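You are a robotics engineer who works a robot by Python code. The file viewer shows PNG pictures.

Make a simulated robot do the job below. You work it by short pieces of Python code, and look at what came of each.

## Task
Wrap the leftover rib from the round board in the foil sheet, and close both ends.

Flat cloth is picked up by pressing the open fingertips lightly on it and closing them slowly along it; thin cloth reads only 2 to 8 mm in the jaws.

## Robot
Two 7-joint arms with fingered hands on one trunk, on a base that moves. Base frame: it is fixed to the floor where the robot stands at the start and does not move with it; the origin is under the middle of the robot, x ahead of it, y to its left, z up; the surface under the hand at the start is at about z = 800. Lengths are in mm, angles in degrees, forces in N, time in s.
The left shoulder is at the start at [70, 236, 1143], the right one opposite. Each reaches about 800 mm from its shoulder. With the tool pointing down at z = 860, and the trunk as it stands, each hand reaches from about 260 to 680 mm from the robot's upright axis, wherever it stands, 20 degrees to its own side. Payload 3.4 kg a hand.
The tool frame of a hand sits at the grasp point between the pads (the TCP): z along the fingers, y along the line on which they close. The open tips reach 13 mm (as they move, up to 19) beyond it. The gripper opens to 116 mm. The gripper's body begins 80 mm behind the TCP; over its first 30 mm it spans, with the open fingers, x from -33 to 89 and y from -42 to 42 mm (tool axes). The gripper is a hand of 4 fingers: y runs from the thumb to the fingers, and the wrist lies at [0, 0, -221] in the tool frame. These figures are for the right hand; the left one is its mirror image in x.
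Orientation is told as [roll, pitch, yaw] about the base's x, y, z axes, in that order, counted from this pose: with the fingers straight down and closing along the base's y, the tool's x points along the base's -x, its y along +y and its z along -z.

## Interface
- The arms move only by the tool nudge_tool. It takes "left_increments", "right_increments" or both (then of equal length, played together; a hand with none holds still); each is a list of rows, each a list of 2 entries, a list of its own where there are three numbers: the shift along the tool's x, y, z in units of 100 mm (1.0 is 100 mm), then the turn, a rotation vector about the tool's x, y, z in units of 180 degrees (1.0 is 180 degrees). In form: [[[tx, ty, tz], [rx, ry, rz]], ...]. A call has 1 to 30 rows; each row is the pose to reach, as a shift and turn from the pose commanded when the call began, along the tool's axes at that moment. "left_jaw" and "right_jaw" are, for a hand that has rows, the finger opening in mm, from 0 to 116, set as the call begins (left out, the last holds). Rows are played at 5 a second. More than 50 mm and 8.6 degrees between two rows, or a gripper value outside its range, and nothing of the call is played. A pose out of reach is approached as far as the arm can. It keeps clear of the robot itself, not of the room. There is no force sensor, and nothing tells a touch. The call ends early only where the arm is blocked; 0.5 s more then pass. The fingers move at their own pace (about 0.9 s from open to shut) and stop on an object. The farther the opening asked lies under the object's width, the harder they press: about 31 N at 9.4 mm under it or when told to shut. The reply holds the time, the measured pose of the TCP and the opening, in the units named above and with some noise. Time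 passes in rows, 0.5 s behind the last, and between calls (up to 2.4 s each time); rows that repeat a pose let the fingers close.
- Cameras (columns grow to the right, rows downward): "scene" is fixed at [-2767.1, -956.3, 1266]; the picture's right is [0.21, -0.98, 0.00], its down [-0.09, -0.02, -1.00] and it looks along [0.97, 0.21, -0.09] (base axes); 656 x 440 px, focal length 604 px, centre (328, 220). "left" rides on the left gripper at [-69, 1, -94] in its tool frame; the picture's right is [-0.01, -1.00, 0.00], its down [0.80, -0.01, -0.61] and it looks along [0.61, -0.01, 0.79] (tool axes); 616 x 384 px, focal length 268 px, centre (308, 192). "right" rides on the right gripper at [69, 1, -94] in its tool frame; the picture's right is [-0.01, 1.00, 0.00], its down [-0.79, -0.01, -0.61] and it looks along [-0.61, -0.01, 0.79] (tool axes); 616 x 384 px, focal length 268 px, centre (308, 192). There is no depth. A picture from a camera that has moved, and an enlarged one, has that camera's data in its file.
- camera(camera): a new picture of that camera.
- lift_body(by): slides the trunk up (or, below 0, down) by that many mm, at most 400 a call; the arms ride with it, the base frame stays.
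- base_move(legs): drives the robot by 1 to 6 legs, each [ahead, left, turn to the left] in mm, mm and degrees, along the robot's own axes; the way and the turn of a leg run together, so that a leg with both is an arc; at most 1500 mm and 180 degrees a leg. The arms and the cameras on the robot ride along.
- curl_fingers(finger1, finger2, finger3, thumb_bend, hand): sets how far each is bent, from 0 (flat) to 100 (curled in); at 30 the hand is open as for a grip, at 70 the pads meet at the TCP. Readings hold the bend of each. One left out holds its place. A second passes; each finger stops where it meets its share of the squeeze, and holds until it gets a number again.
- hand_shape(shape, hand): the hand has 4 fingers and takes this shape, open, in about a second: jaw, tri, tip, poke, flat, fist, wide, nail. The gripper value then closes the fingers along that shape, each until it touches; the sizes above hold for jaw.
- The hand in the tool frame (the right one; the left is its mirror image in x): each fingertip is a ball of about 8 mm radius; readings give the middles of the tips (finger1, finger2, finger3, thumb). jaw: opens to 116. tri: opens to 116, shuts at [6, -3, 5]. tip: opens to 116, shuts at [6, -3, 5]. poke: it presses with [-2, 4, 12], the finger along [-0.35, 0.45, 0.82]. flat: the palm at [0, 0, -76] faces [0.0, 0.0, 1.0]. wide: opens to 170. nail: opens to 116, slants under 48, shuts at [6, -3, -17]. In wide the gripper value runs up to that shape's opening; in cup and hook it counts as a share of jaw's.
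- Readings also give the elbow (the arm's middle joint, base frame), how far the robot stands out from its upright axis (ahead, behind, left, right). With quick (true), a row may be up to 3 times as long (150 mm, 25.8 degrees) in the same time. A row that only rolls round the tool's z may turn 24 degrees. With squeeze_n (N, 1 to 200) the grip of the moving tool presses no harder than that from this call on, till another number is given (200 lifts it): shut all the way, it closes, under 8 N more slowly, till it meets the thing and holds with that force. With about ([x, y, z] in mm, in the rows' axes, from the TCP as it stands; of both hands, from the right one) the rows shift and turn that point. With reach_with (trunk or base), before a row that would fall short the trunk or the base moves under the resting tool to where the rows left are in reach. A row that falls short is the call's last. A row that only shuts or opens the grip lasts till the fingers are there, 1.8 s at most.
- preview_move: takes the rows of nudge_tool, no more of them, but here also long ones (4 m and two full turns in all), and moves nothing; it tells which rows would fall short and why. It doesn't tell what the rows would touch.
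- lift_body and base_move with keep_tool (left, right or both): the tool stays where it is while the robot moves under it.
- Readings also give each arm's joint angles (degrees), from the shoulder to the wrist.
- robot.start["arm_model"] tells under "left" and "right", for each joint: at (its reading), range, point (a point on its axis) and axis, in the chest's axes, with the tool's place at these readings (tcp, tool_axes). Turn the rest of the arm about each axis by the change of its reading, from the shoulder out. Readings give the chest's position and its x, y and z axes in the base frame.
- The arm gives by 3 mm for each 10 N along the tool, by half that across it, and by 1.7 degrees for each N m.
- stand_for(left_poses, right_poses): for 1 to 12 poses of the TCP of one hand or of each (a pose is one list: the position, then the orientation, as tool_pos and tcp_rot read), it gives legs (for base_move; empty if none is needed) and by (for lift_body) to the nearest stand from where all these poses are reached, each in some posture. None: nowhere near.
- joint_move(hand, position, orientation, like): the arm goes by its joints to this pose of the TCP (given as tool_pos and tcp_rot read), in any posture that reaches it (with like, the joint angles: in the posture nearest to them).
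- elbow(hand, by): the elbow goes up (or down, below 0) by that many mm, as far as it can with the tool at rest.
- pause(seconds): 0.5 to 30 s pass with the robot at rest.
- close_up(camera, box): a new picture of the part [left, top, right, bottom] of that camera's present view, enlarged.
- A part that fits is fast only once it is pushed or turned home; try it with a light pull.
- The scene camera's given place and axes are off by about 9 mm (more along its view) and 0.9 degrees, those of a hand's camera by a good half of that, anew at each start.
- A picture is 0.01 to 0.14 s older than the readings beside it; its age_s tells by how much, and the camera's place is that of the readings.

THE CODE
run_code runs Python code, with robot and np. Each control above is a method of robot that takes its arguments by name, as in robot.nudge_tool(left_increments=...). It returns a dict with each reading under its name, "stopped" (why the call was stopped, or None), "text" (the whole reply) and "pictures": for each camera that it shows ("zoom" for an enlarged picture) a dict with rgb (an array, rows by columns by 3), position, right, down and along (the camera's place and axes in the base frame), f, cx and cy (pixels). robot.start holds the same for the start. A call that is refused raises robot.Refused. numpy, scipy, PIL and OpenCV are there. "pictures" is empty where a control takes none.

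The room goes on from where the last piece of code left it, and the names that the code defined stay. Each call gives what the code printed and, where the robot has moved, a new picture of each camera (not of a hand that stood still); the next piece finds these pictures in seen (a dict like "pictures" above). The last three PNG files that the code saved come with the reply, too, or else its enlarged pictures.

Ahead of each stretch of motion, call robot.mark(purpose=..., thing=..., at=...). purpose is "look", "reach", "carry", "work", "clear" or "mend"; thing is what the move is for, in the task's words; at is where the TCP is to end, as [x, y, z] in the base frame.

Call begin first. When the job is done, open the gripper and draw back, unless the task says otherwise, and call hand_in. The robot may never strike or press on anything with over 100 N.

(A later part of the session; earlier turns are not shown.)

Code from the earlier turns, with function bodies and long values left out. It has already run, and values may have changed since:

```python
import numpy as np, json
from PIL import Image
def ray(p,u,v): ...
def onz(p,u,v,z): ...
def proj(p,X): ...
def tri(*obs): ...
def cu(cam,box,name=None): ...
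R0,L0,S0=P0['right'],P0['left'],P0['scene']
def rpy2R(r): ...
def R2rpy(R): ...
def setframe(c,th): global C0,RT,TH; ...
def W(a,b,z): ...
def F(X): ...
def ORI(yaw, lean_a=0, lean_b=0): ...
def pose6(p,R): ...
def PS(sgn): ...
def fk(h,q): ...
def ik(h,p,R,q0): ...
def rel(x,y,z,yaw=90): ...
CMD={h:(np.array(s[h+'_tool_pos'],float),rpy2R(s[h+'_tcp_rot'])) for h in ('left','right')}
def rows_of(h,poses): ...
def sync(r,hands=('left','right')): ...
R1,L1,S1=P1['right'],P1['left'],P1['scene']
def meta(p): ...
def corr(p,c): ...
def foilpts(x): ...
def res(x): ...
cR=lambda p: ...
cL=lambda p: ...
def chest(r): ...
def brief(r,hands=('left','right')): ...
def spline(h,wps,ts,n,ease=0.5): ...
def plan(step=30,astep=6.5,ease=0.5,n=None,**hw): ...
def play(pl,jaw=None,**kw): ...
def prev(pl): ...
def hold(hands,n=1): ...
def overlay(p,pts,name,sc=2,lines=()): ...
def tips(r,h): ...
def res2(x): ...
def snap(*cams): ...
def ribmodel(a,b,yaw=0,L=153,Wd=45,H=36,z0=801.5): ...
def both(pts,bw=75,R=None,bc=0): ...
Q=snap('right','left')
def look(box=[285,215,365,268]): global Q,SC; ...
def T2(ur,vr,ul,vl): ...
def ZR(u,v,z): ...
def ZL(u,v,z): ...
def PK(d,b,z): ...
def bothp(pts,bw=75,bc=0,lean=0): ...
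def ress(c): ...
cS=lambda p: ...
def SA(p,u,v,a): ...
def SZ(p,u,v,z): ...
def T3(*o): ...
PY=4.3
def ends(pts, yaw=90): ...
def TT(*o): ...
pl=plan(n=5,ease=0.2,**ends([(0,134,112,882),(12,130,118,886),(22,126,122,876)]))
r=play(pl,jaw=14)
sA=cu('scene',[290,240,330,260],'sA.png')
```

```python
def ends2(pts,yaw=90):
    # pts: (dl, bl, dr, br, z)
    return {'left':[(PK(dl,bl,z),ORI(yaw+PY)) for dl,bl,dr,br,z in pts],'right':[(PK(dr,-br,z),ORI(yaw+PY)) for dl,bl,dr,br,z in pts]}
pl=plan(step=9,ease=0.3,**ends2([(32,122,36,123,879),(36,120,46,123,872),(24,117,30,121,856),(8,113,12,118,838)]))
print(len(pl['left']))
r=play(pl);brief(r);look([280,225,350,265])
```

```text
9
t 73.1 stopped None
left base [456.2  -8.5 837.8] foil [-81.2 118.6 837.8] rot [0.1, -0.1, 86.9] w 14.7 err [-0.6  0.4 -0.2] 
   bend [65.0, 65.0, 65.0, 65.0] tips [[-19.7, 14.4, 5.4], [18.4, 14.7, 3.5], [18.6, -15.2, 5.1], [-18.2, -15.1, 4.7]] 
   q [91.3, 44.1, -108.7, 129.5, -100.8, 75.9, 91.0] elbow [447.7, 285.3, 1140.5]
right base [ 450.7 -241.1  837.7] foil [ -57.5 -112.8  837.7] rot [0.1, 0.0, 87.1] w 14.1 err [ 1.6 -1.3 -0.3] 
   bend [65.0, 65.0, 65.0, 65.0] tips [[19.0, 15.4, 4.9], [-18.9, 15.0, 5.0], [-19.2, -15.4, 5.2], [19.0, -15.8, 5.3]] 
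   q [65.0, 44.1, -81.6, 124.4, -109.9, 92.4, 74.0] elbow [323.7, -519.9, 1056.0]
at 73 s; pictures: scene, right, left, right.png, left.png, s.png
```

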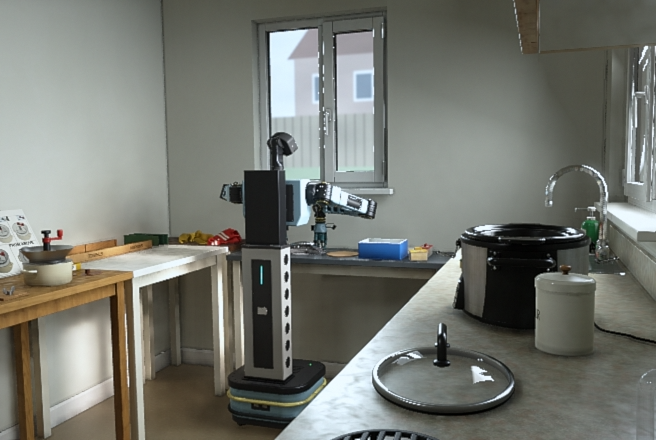

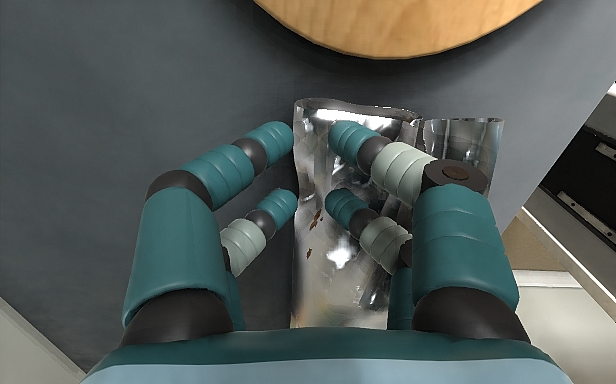

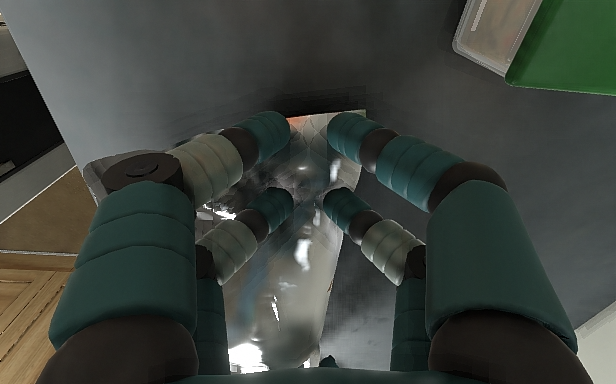

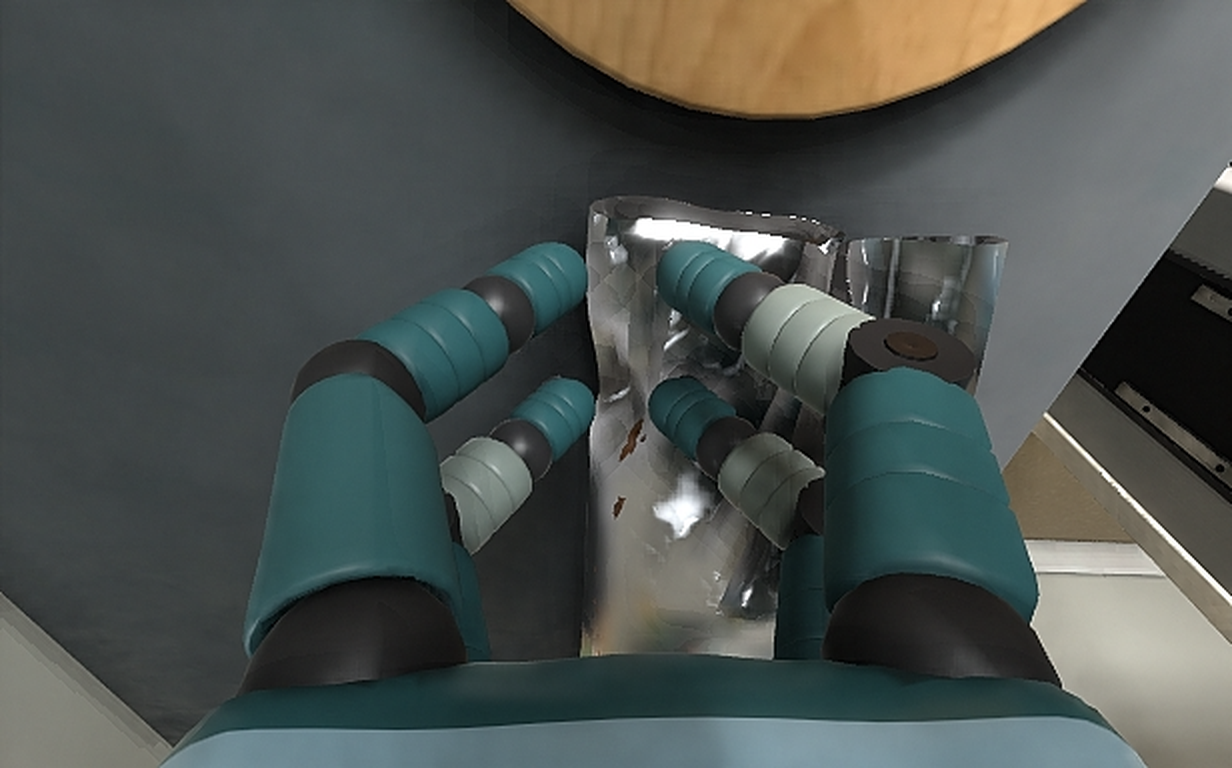

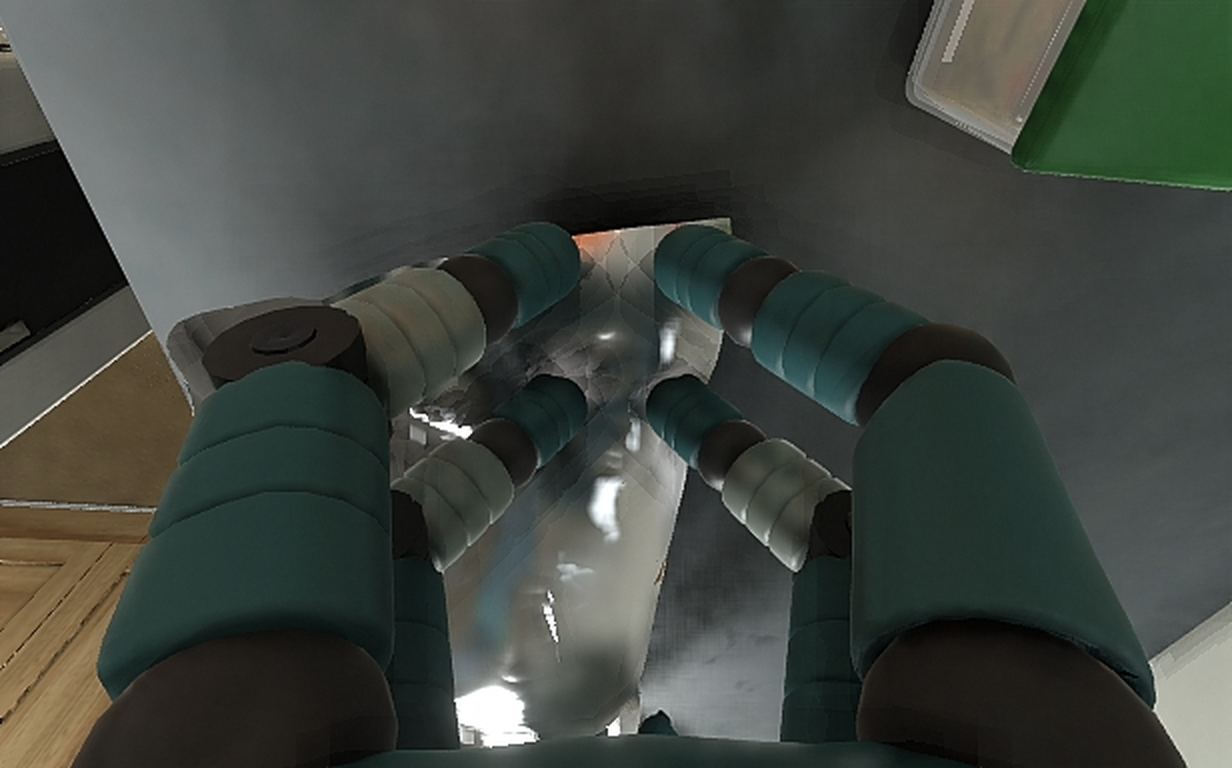

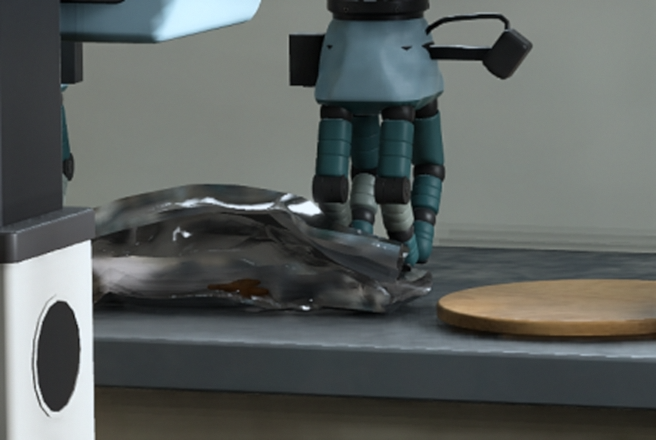

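```python
pl=plan(n=4,ease=0.3,**ends2([(0,110,-4,115,826),(-3,109,-12,114,816.5)]))
r=play(pl);brief(r)
look([280,225,350,265])
```

```text
t 74.9 stopped None
left base [444.3 -13.5 816.3] foil [-92.4 112.2 816.3] rot [0.1, 0.0, 86.9] w 14.8 err [-1.4 -1.1 -0.2] 
   bend [65.0, 66.0, 65.0, 65.0] tips [[-19.7, 14.4, 5.4], [18.3, 13.8, 3.6], [19.4, -14.4, 4.5], [-18.2, -15.1, 4.7]] 
   q [88.4, 42.4, -110.6, 129.7, -105.2, 74.2, 94.0] elbow [449.5, 277.2, 1130.3]
right base [ 426.8 -235.   817.8] foil [ -81.9 -109.8  817.8] rot [0.2, -0.1, 87.2] w 14.2 err [ 1.4 -0.4  1.3] 
   bend [65.0, 67.0, 65.0, 65.0] tips [[19.0, 15.4, 4.9], [-19.0, 12.2, 3.5], [-19.2, -15.4, 5.2], [19.0, -15.8, 5.3]] 
   q [62.1, 44.7, -84.1, 127.7, -114.0, 90.7, 77.2] elbow [319.1, -522.7, 1046.5]
at 75 s; pictures: scene, right, left, right.png, left.png, s.png
```

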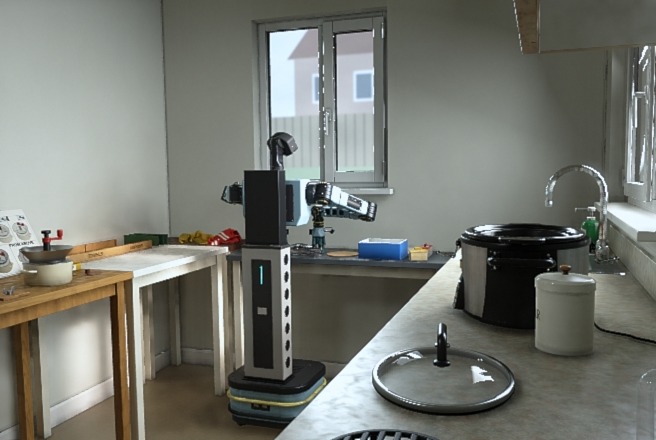

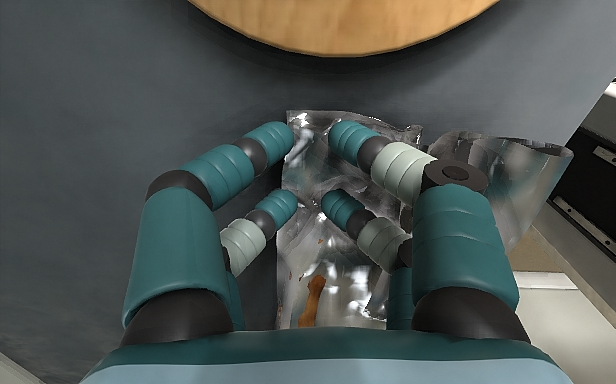

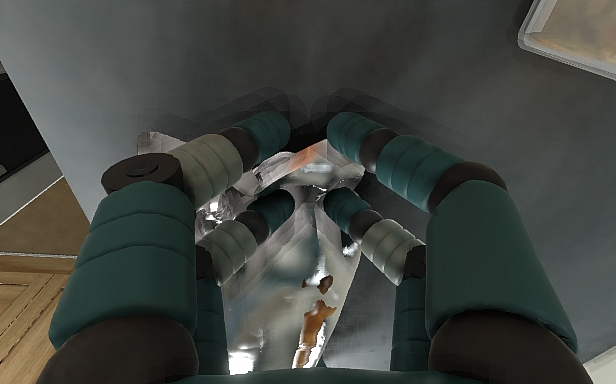

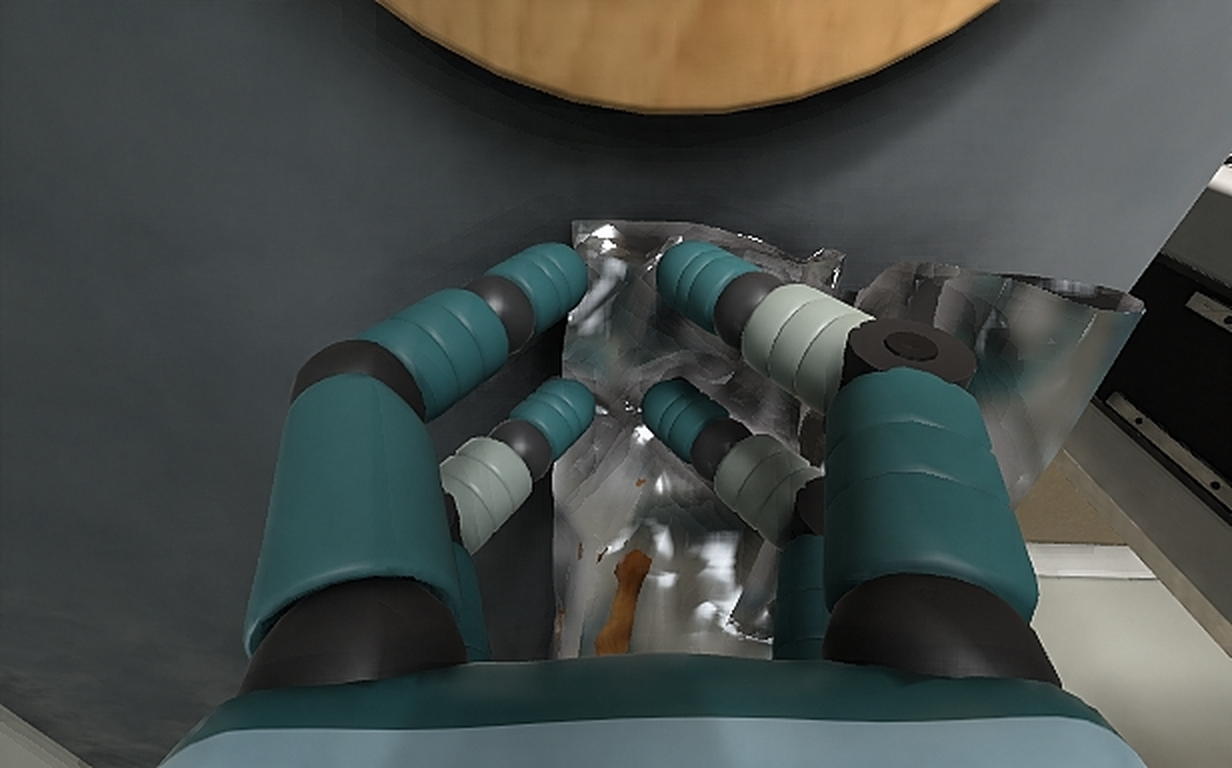

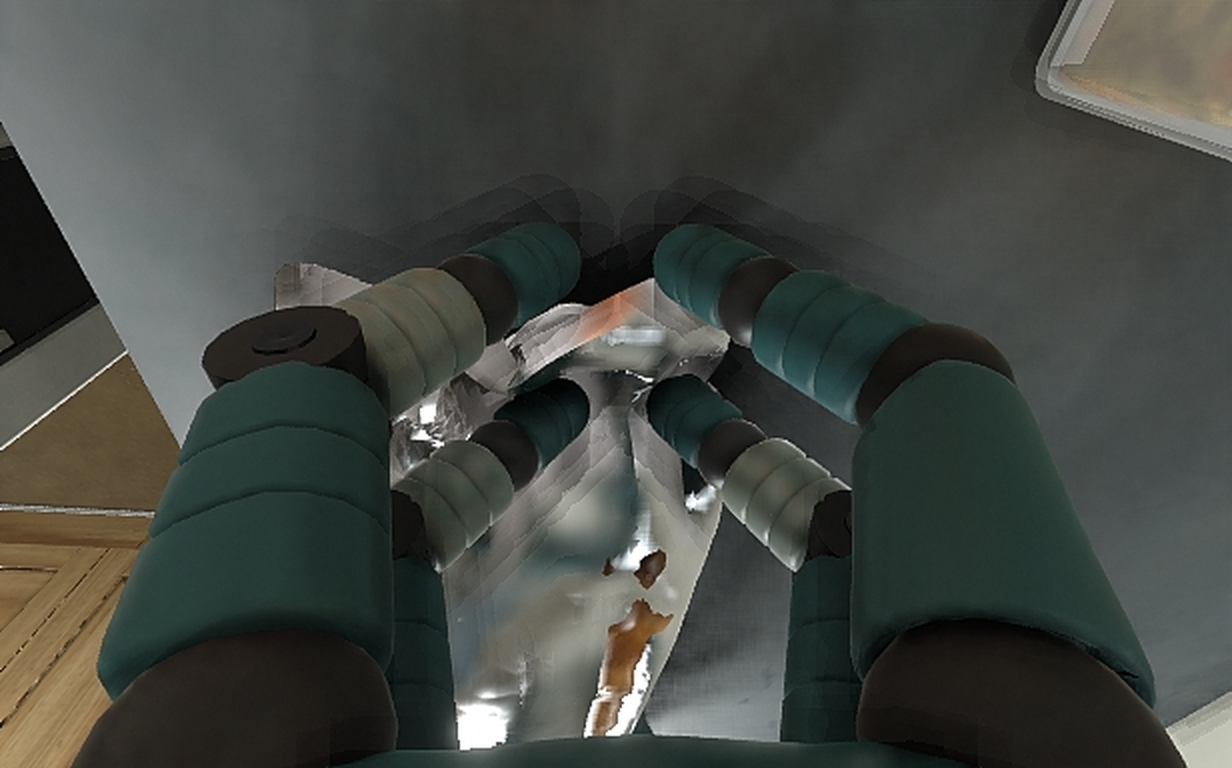

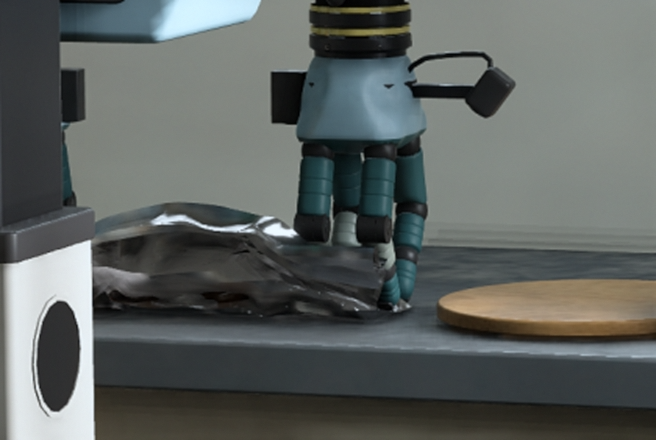

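```python
def gam(p,name,g=0.7,sc=2): Image.fromarray((255*(p['rgb']/255.)**g).astype(np.uint8)).resize((p['rgb'].shape[1]*sc,p['rgb'].shape[0]*sc),Image.LANCZOS).save(name)
sA=cu('scene',[288,238,330,262]);gam(sA,'sA.png',0.6)
u1=cu('right',[250,90,590,335]);gam(u1,'u1.png')
u2=cu('left',[120,110,400,375]);gam(u2,'u2.png')
for z in (803,820): print(z,[ZR(u,v,z) for u,v in [(573,221),(690,225),(843,255),(890,265),(1143,305),(555,480),(556,640)]],[ZL(u,v,z) for u,v in [(655,280),(728,345),(560,305),(490,345),(277,265),(722,510),(650,700)]])
print('strip',[ZR(u,v,840) for u,v in [(635,552),(612,650)]],[ZL(u,v,840) for u,v in [(650,565),(640,610),(605,730)]])
```

```text
803 [array([ -70.2, -138. ,  803. ]), array([ -96.2, -138.9,  803. ]), array([-133. , -134.2,  803. ]), array([-145. , -132.5,  803. ]), array([-213.3, -126.2,  803. ]), array([-66.8, -53.5, 803. ]), array([-67.9,  48.5, 803. ])] [array([-86.6, 123.8, 803. ]), array([-66.8, 108.2, 803. ]), array([-107.3,  115.8,  803. ]), array([-123.6,  103.6,  803. ]), array([-167.7,  120.6,  803. ]), array([-55.3,  47.8, 803. ]), array([-60.1, -88.6, 803. ])]
820 [array([ -70.8, -144.5,  820. ]), array([ -93. , -145.3,  820. ]), array([-124.4, -141.3,  820. ]), array([-134.6, -139.8,  820. ]), array([-192.9, -134.5,  820. ]), array([-67.9, -72.4, 820. ]), array([-68.8,  14.6, 820. ])] [array([-89. , 132.1, 820. ]), array([-72.3, 119. , 820. ]), array([-106.4,  125.4,  820. ]), array([-120.1,  115.2,  820. ]), array([-157.3,  129.4,  820. ]), array([-62.7,  68.2, 820. ]), array([-66.7, -46.6, 820. ])]
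strip [array([-88.9, -69.7, 840. ]), array([-86.8, -19.9, 840. ])] [array([-83.5,  72.2, 840. ]), array([-83.5,  53.3, 840. ]), array([-86.3, -20.7, 840. ])]
at 75 s; pictures: sA.png, u1.png, u2.png
```

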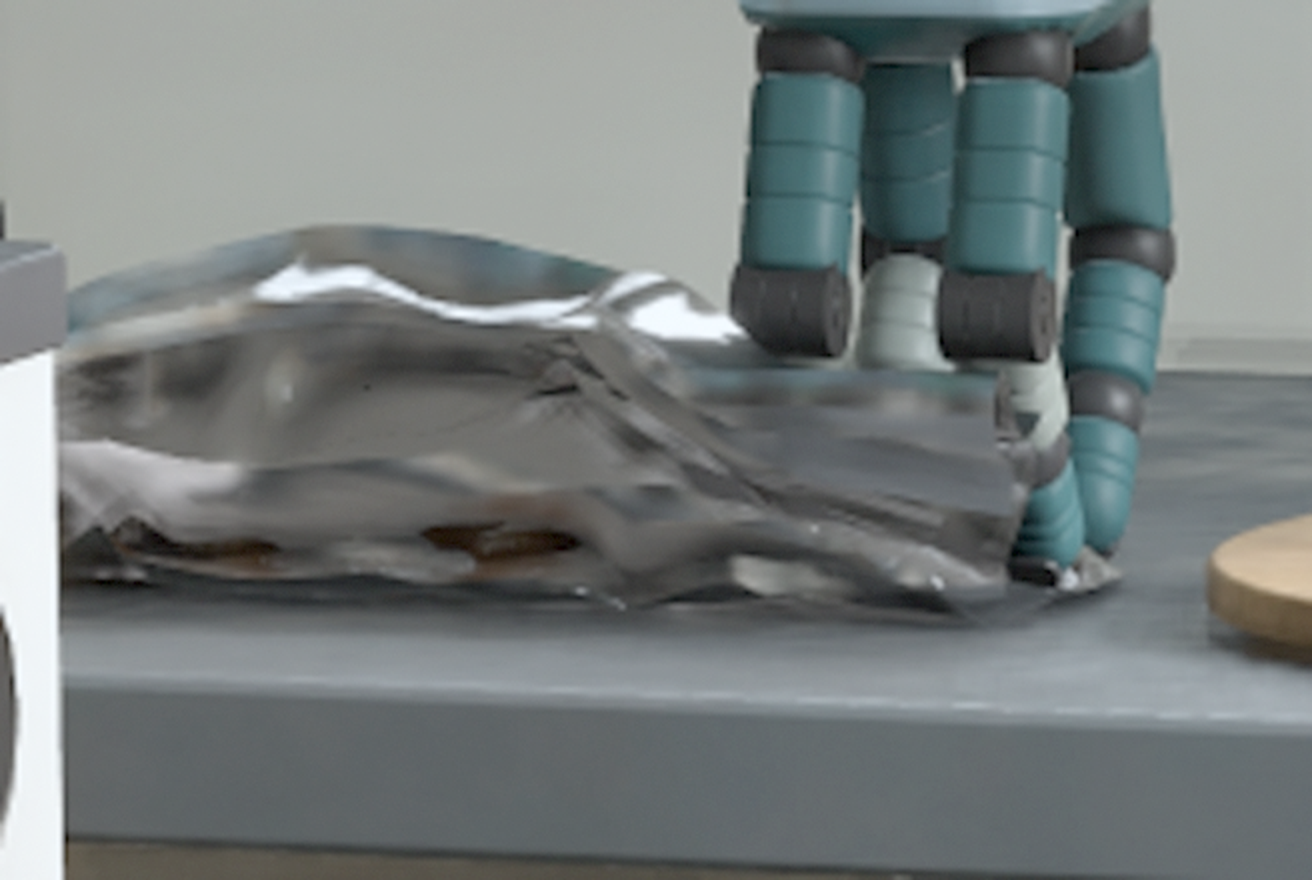

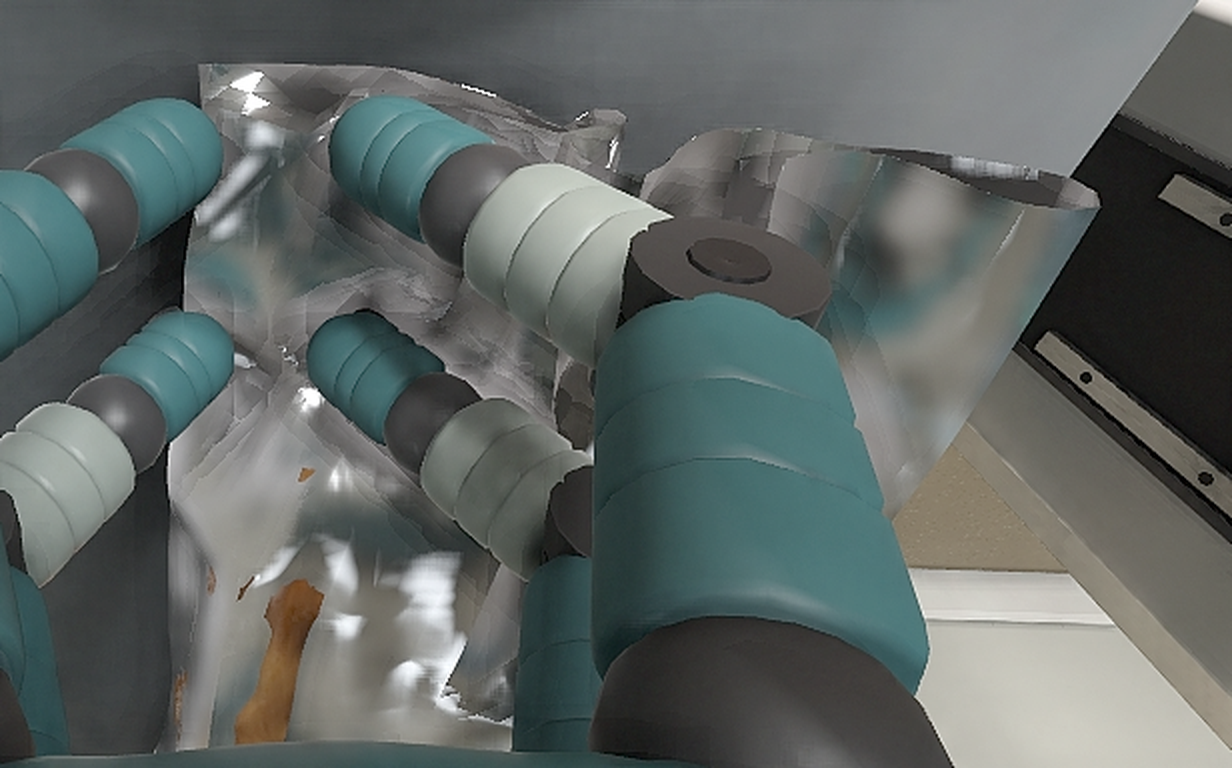

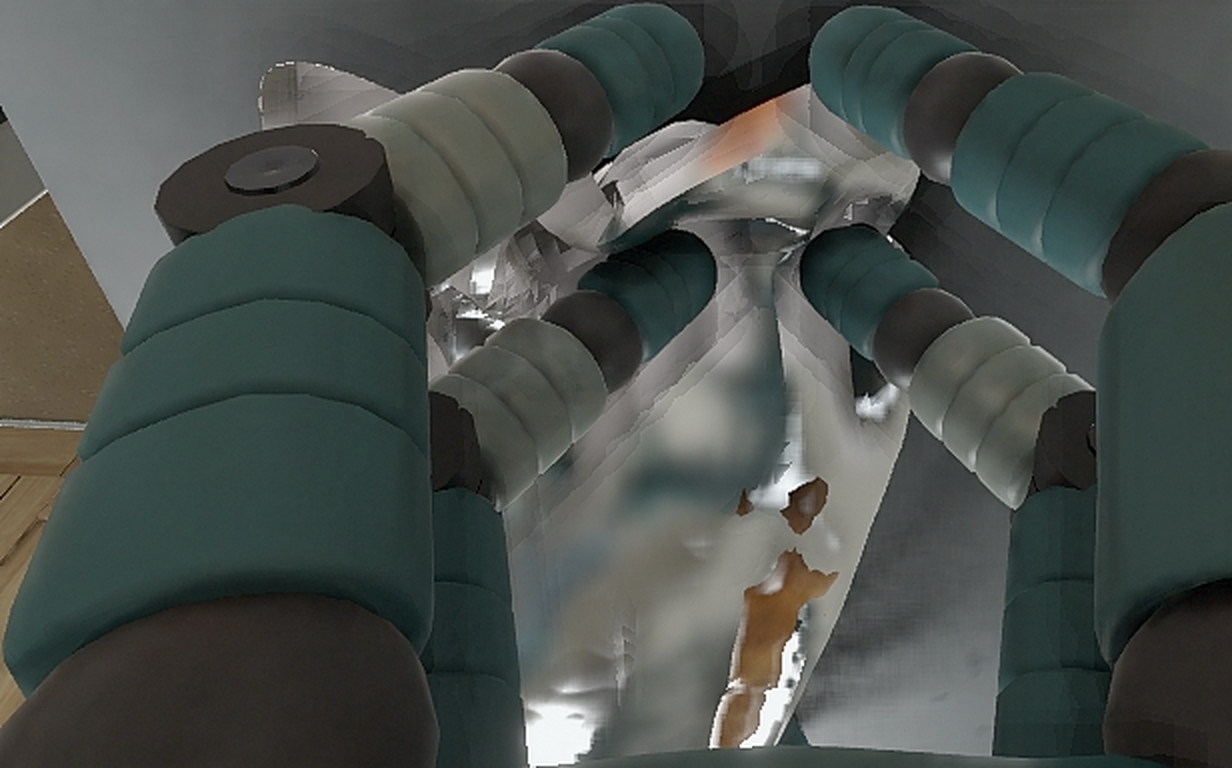

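```python
pl=plan(n=4,ease=0.3,**ends2([(-3,109,-12,114,862)]))
r=play(pl)
pl=plan(n=4,ease=0.3,**ends2([(-10,104,-14,108,890),(-22,92,-22,96,903)]))
r=play(pl,jaw=100);brief(r);look([280,225,350,265])
```

```text
t 77.8 stopped None
left base [425.9 -28.2 904.5] foil [-108.8   95.3  904.5] rot [0.1, -0.2, 86.9] w 100.3 err [0.1 0.2 1.5] 
   bend [36.0, 36.0, 36.0, 35.0] tips [[-19.8, 58.5, 5.2], [18.9, 58.0, 4.8], [19.2, -58.1, 3.1], [-17.7, -57.8, 4.6]] 
   q [98.1, 41.2, -100.7, 135.4, -89.6, 82.1, 98.1] elbow [455.0, 272.5, 1169.0]
right base [ 415.2 -215.9  904. ] foil [-95.8 -92.3 904. ] rot [0.1, -0.1, 87.2] w 100.4 err [-1.1  0.2  1. ] 
   bend [36.0, 36.0, 36.0, 35.0] tips [[18.9, 57.9, 4.3], [-19.2, 58.0, 5.0], [-18.6, -57.8, 4.3], [19.1, -57.8, 4.3]] 
   q [71.3, 40.6, -76.2, 132.4, -99.6, 100.5, 84.6] elbow [343.3, -511.5, 1074.8]
at 78 s; pictures: scene, right, left, right.png, left.png, s.png
```

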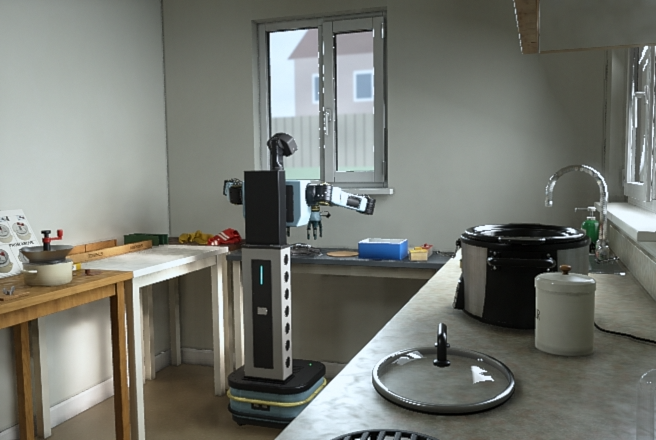

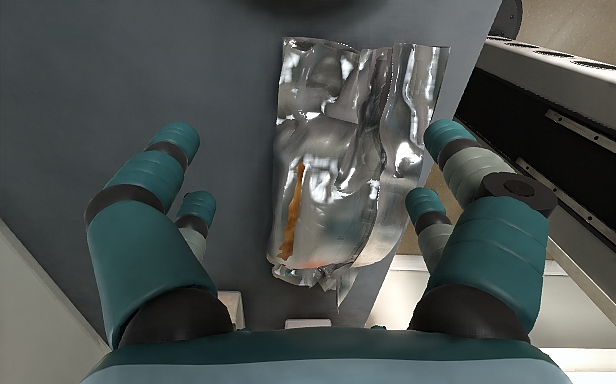

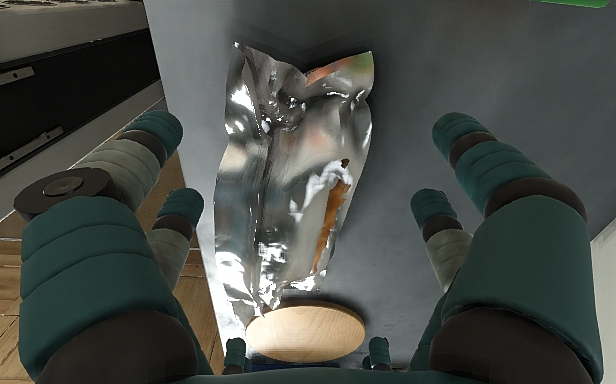

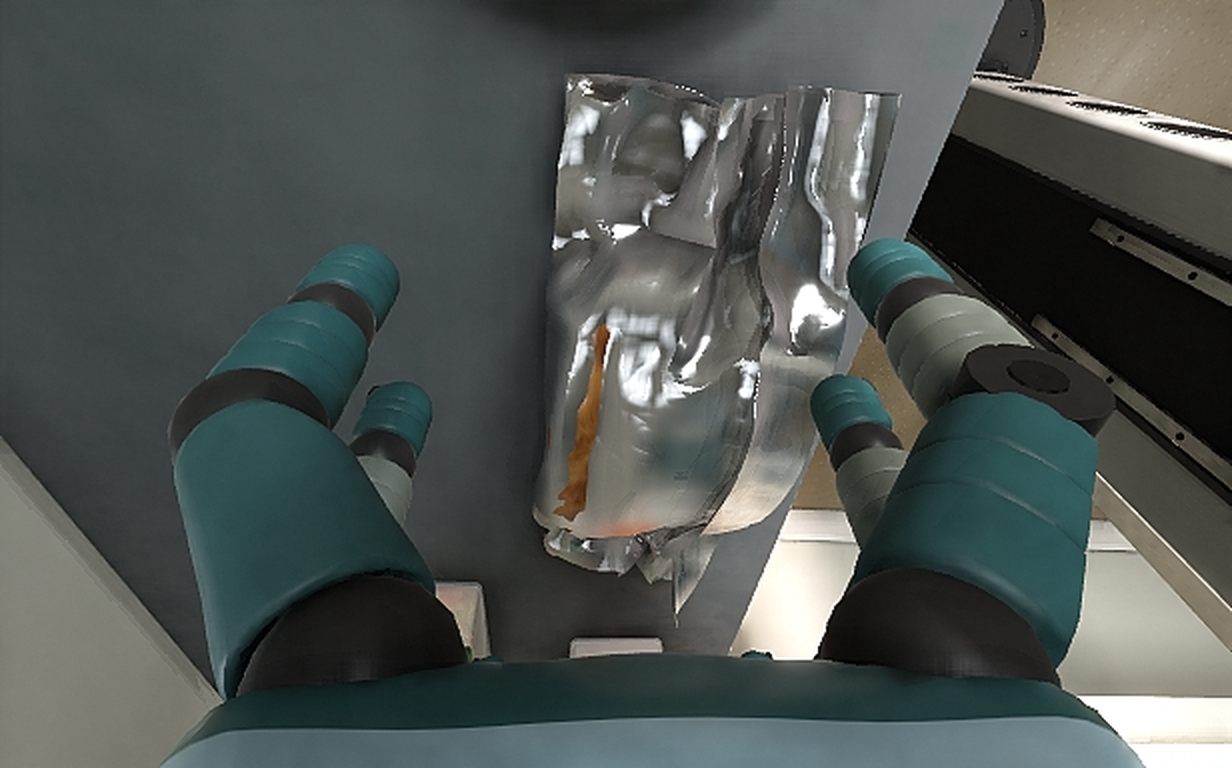

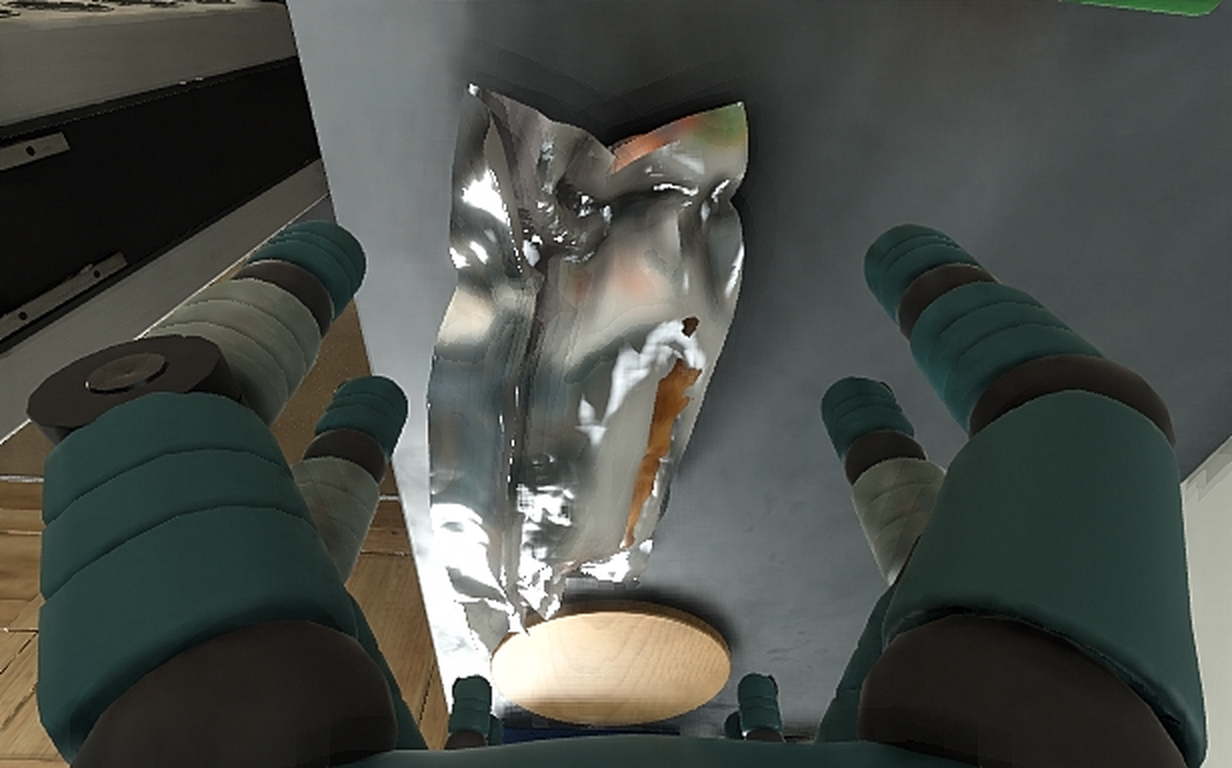

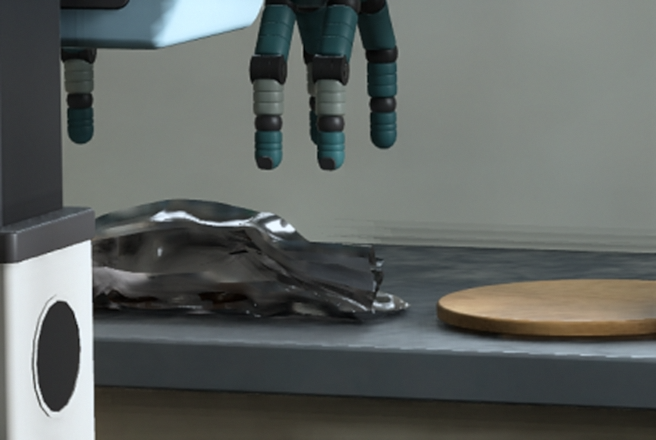

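```python
u1=cu('right',[250,25,470,165]);gam(u1,'u1.png',0.8)
u2=cu('right',[240,150,440,320]);gam(u2,'u2.png',0.8)
u3=cu('left',[195,30,405,200]);gam(u3,'u3.png',0.8)
print('strip ends',T3(('r',603,326),('l',627,548)),T3(('r',567,518),('l',682,363)))
print('left far corner',T3(('r',546,548),('l',742,102)),'left near corner',T3(('r',677,622),('l',472,86)))
print('right far corner',T3(('r',568,75),('l',636,583)),T3(('r',568,75),('s',408,305)))
print('right near corner',T3(('r',900,94),('s',378,245)))
print('arch',SA(SC,175,199,-150),SA(SC,175,199,-130),SA(SC,175,199,-170))
for z in (830,860):
    print(z,[ZR(u,v,z) for u,v in [(900,94),(865,235),(835,370),(800,470),(770,515)]],[ZL(u,v,z) for u,v in [(450,240),(432,370),(430,500)]])
    print(z,'valley',[ZR(u,v,z) for u,v in [(785,100),(760,250),(760,380),(735,480)]],[ZL(u,v,z) for u,v in [(535,290),(515,430),(510,580)]])
```

```text
strip ends (array([-91.7, -63.2, 836.9]), array([0.1, 0.1])) (array([-81.8,  47.8, 836. ]), array([0.7, 0.7]))
left far corner (array([-69. , 128.6, 796.3]), array([1.8, 1.8])) left near corner (array([-149.4,  133.1,  841.8]), array([1.9, 1.9]))
right far corner (array([ -76.6, -138.1,  808. ]), array([0.7, 0.7])) (array([ -76.1, -135.9,  802.8]), array([1.5, 1.5]))
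right near corner (array([-163.1, -146.8,  850. ]), array([0.9, 0.9]))
arch [-150.   -19.4  871.5] [-130.   -11.3  868.9] [-170.   -27.4  874.1]
830 [array([-173.5, -143.5,  830. ]), array([-178.8, -101. ,  830. ]), array([-187.3,  -44.5,  830. ]), array([-189.9,   14. ,  830. ]), array([-184. ,   47.6,  830. ])] [array([-164.1,   85.9,  830. ]), array([-175.9,   33.1,  830. ]), array([-185.5,  -42.4,  830. ])]
830 valley [array([-140.3, -139.4,  830. ]), array([-144.3,  -93.2,  830. ]), array([-157.9,  -37.5,  830. ]), array([-160.5,   22.7,  830. ])] [array([-136.8,   70.1,  830. ]), array([-145.2,    4.5,  830. ]), array([-150.5, -105. ,  830. ])]
860 [array([-158.4, -147.3,  860. ]), array([-162.7, -112.1,  860. ]), array([-169.7,  -65.3,  860. ]), array([-171.9,  -16.9,  860. ]), array([-167. ,   10.8,  860. ])] [array([-156. ,   98.9,  860. ]), array([-165.7,   55.5,  860. ]), array([-173.6,   -6.3,  860. ])]
860 valley [array([-130.9, -143.9,  860. ]), array([-134.1, -105.6,  860. ]), array([-145.5,  -59.6,  860. ]), array([-147.6,   -9.8,  860. ])] [array([-133.7,   86. ,  860. ]), array([-140.6,   32.1,  860. ]), array([-144.9,  -57.7,  860. ])]
at 78 s; pictures: u1.png, u2.png, u3.png
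```

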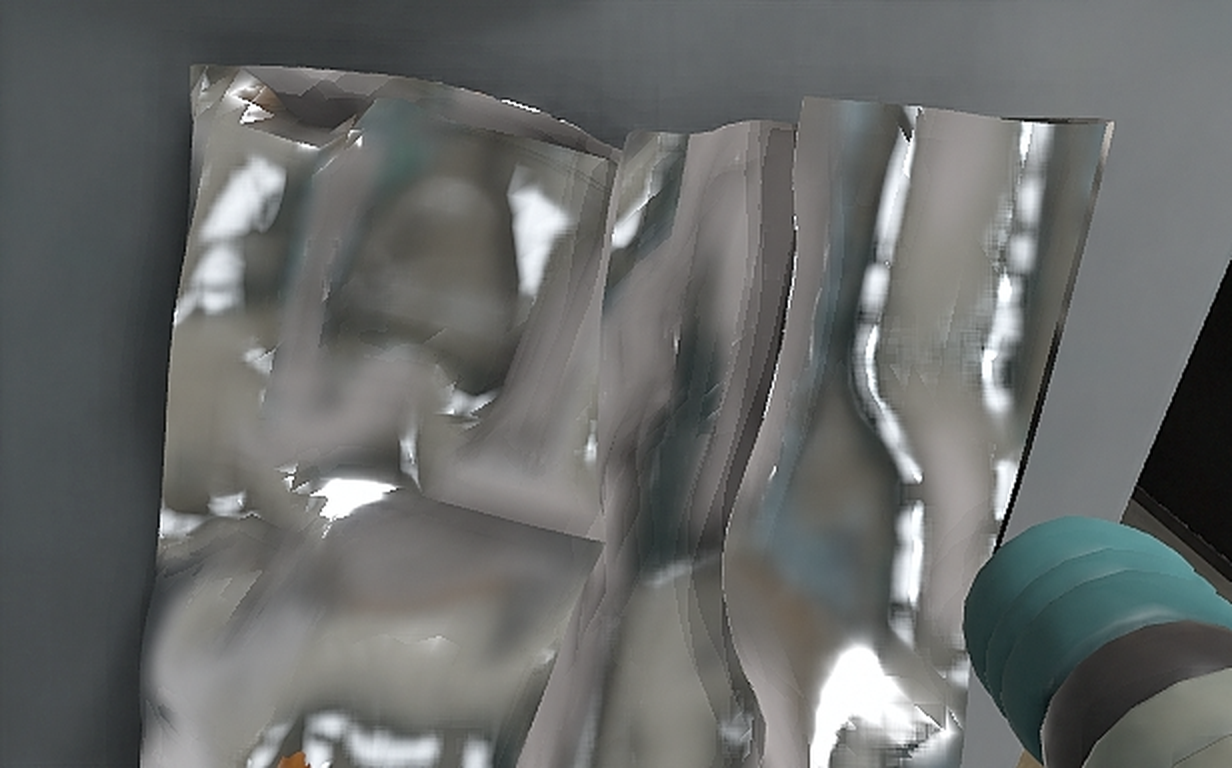

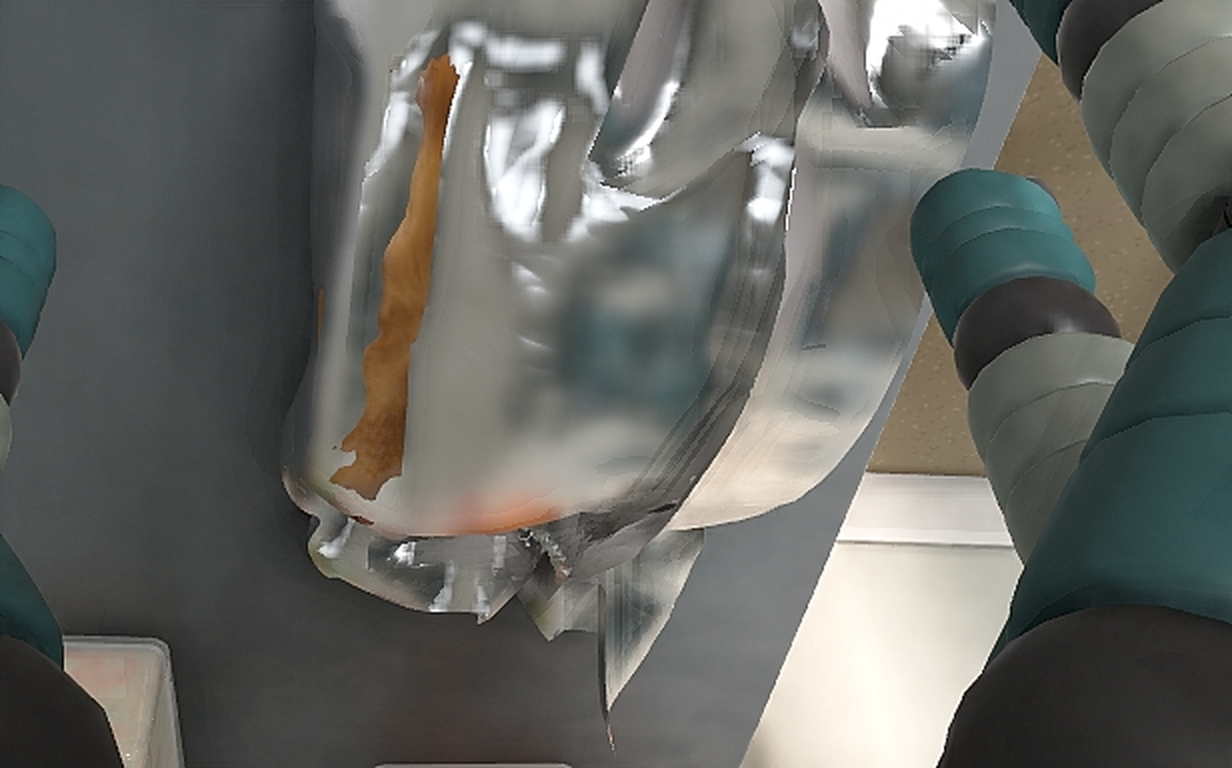

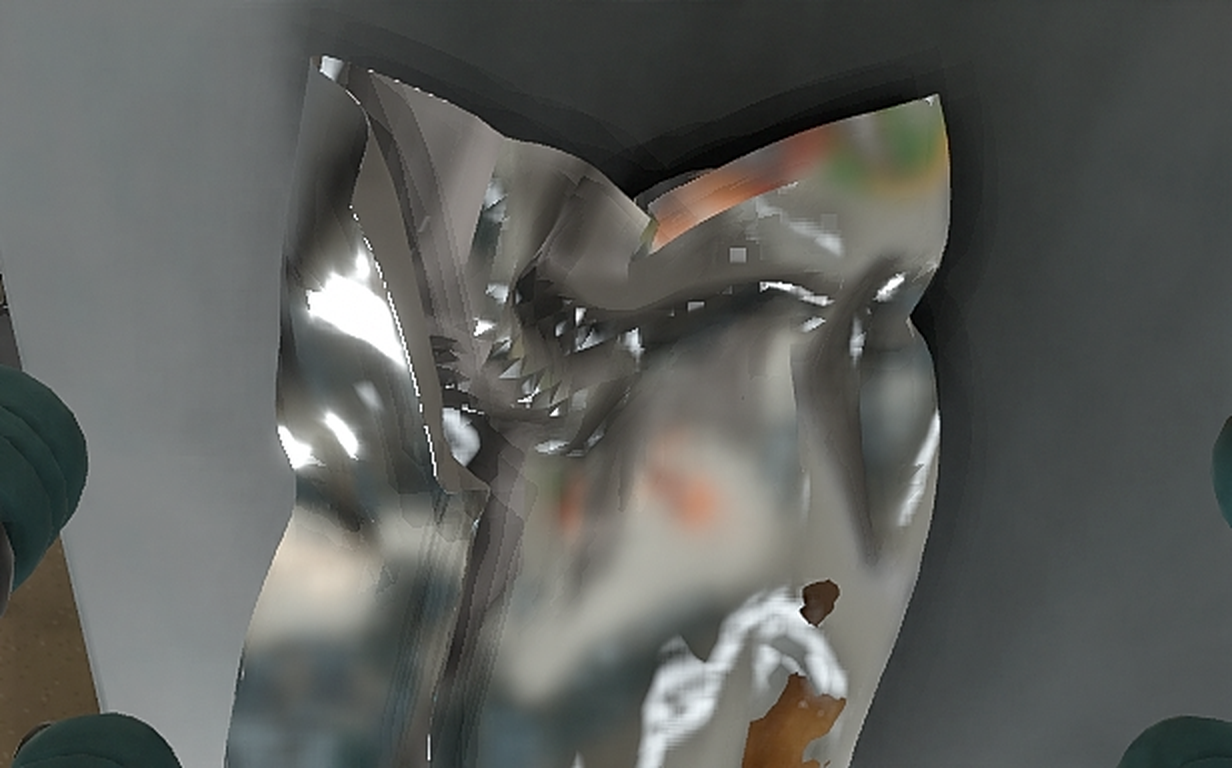

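```python
PC=np.array([-96.,-3.]);PY=-2.
robot.mark(purpose='work',thing='lay the outer flap down the near side of the rib',at=PK(8,-60,819).tolist())
pl=plan(step=12,ease=0.3,**ends([(6,64,64,892),(-1,60,60,870),(-4,60,60,850),(1,60,60,831),(8,60,60,819)]))
print(len(pl['left']),prev(pl))
r=play(pl,jaw=92);brief(r);look([280,225,350,265])
```

```text
10 every row is in reach
left fingertips at the last pose, as now bent (base frame): [[388.0, -42.0, 814.0], [382.0, -79.0, 814.0], [497.0, -97.0, 815.0], [503.0, -61.0, 814.0]]
right fingertips at the last pose, as now bent (base frame): [[364.0, -197.0, 814.0], [370.0, -160.0, 814.0], [485.0, -178.0, 814.0], [479.0, -216.0, 814.0]]
t 80.4 stopped None
left base [441.6 -69.1 819.7] foil [-88.1  56.7 819.7] rot [0.2, -0.1, 81.0] w 92.4 err [-2.1  0.3  0.7] 
   bend [38.0, 38.0, 38.0, 38.0] tips [[-19.8, 54.2, 4.3], [18.2, 53.7, 5.4], [19.1, -53.6, 4.8], [-18.5, -54.0, 5.8]] 
   q [88.1, 29.4, -108.5, 122.1, -102.1, 74.6, 93.2] elbow [471.7, 221.4, 1128.6]
right base [ 424.1 -188.2  820.3] foil [-90.5 -63.7 820.3] rot [0.0, 0.0, 81.1] w 92.4 err [-0.4 -0.4  1.3] 
   bend [38.0, 38.0, 38.0, 38.0] tips [[19.0, 53.8, 5.0], [-19.7, 53.8, 4.0], [-19.2, -53.3, 5.3], [18.6, -54.3, 5.3]] 
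   q [63.6, 34.7, -86.5, 124.1, -114.6, 92.4, 89.8] elbow [348.4, -484.8, 1038.1]
at 80 s; pictures: scene, right, left, right.png, left.png, s.png
```

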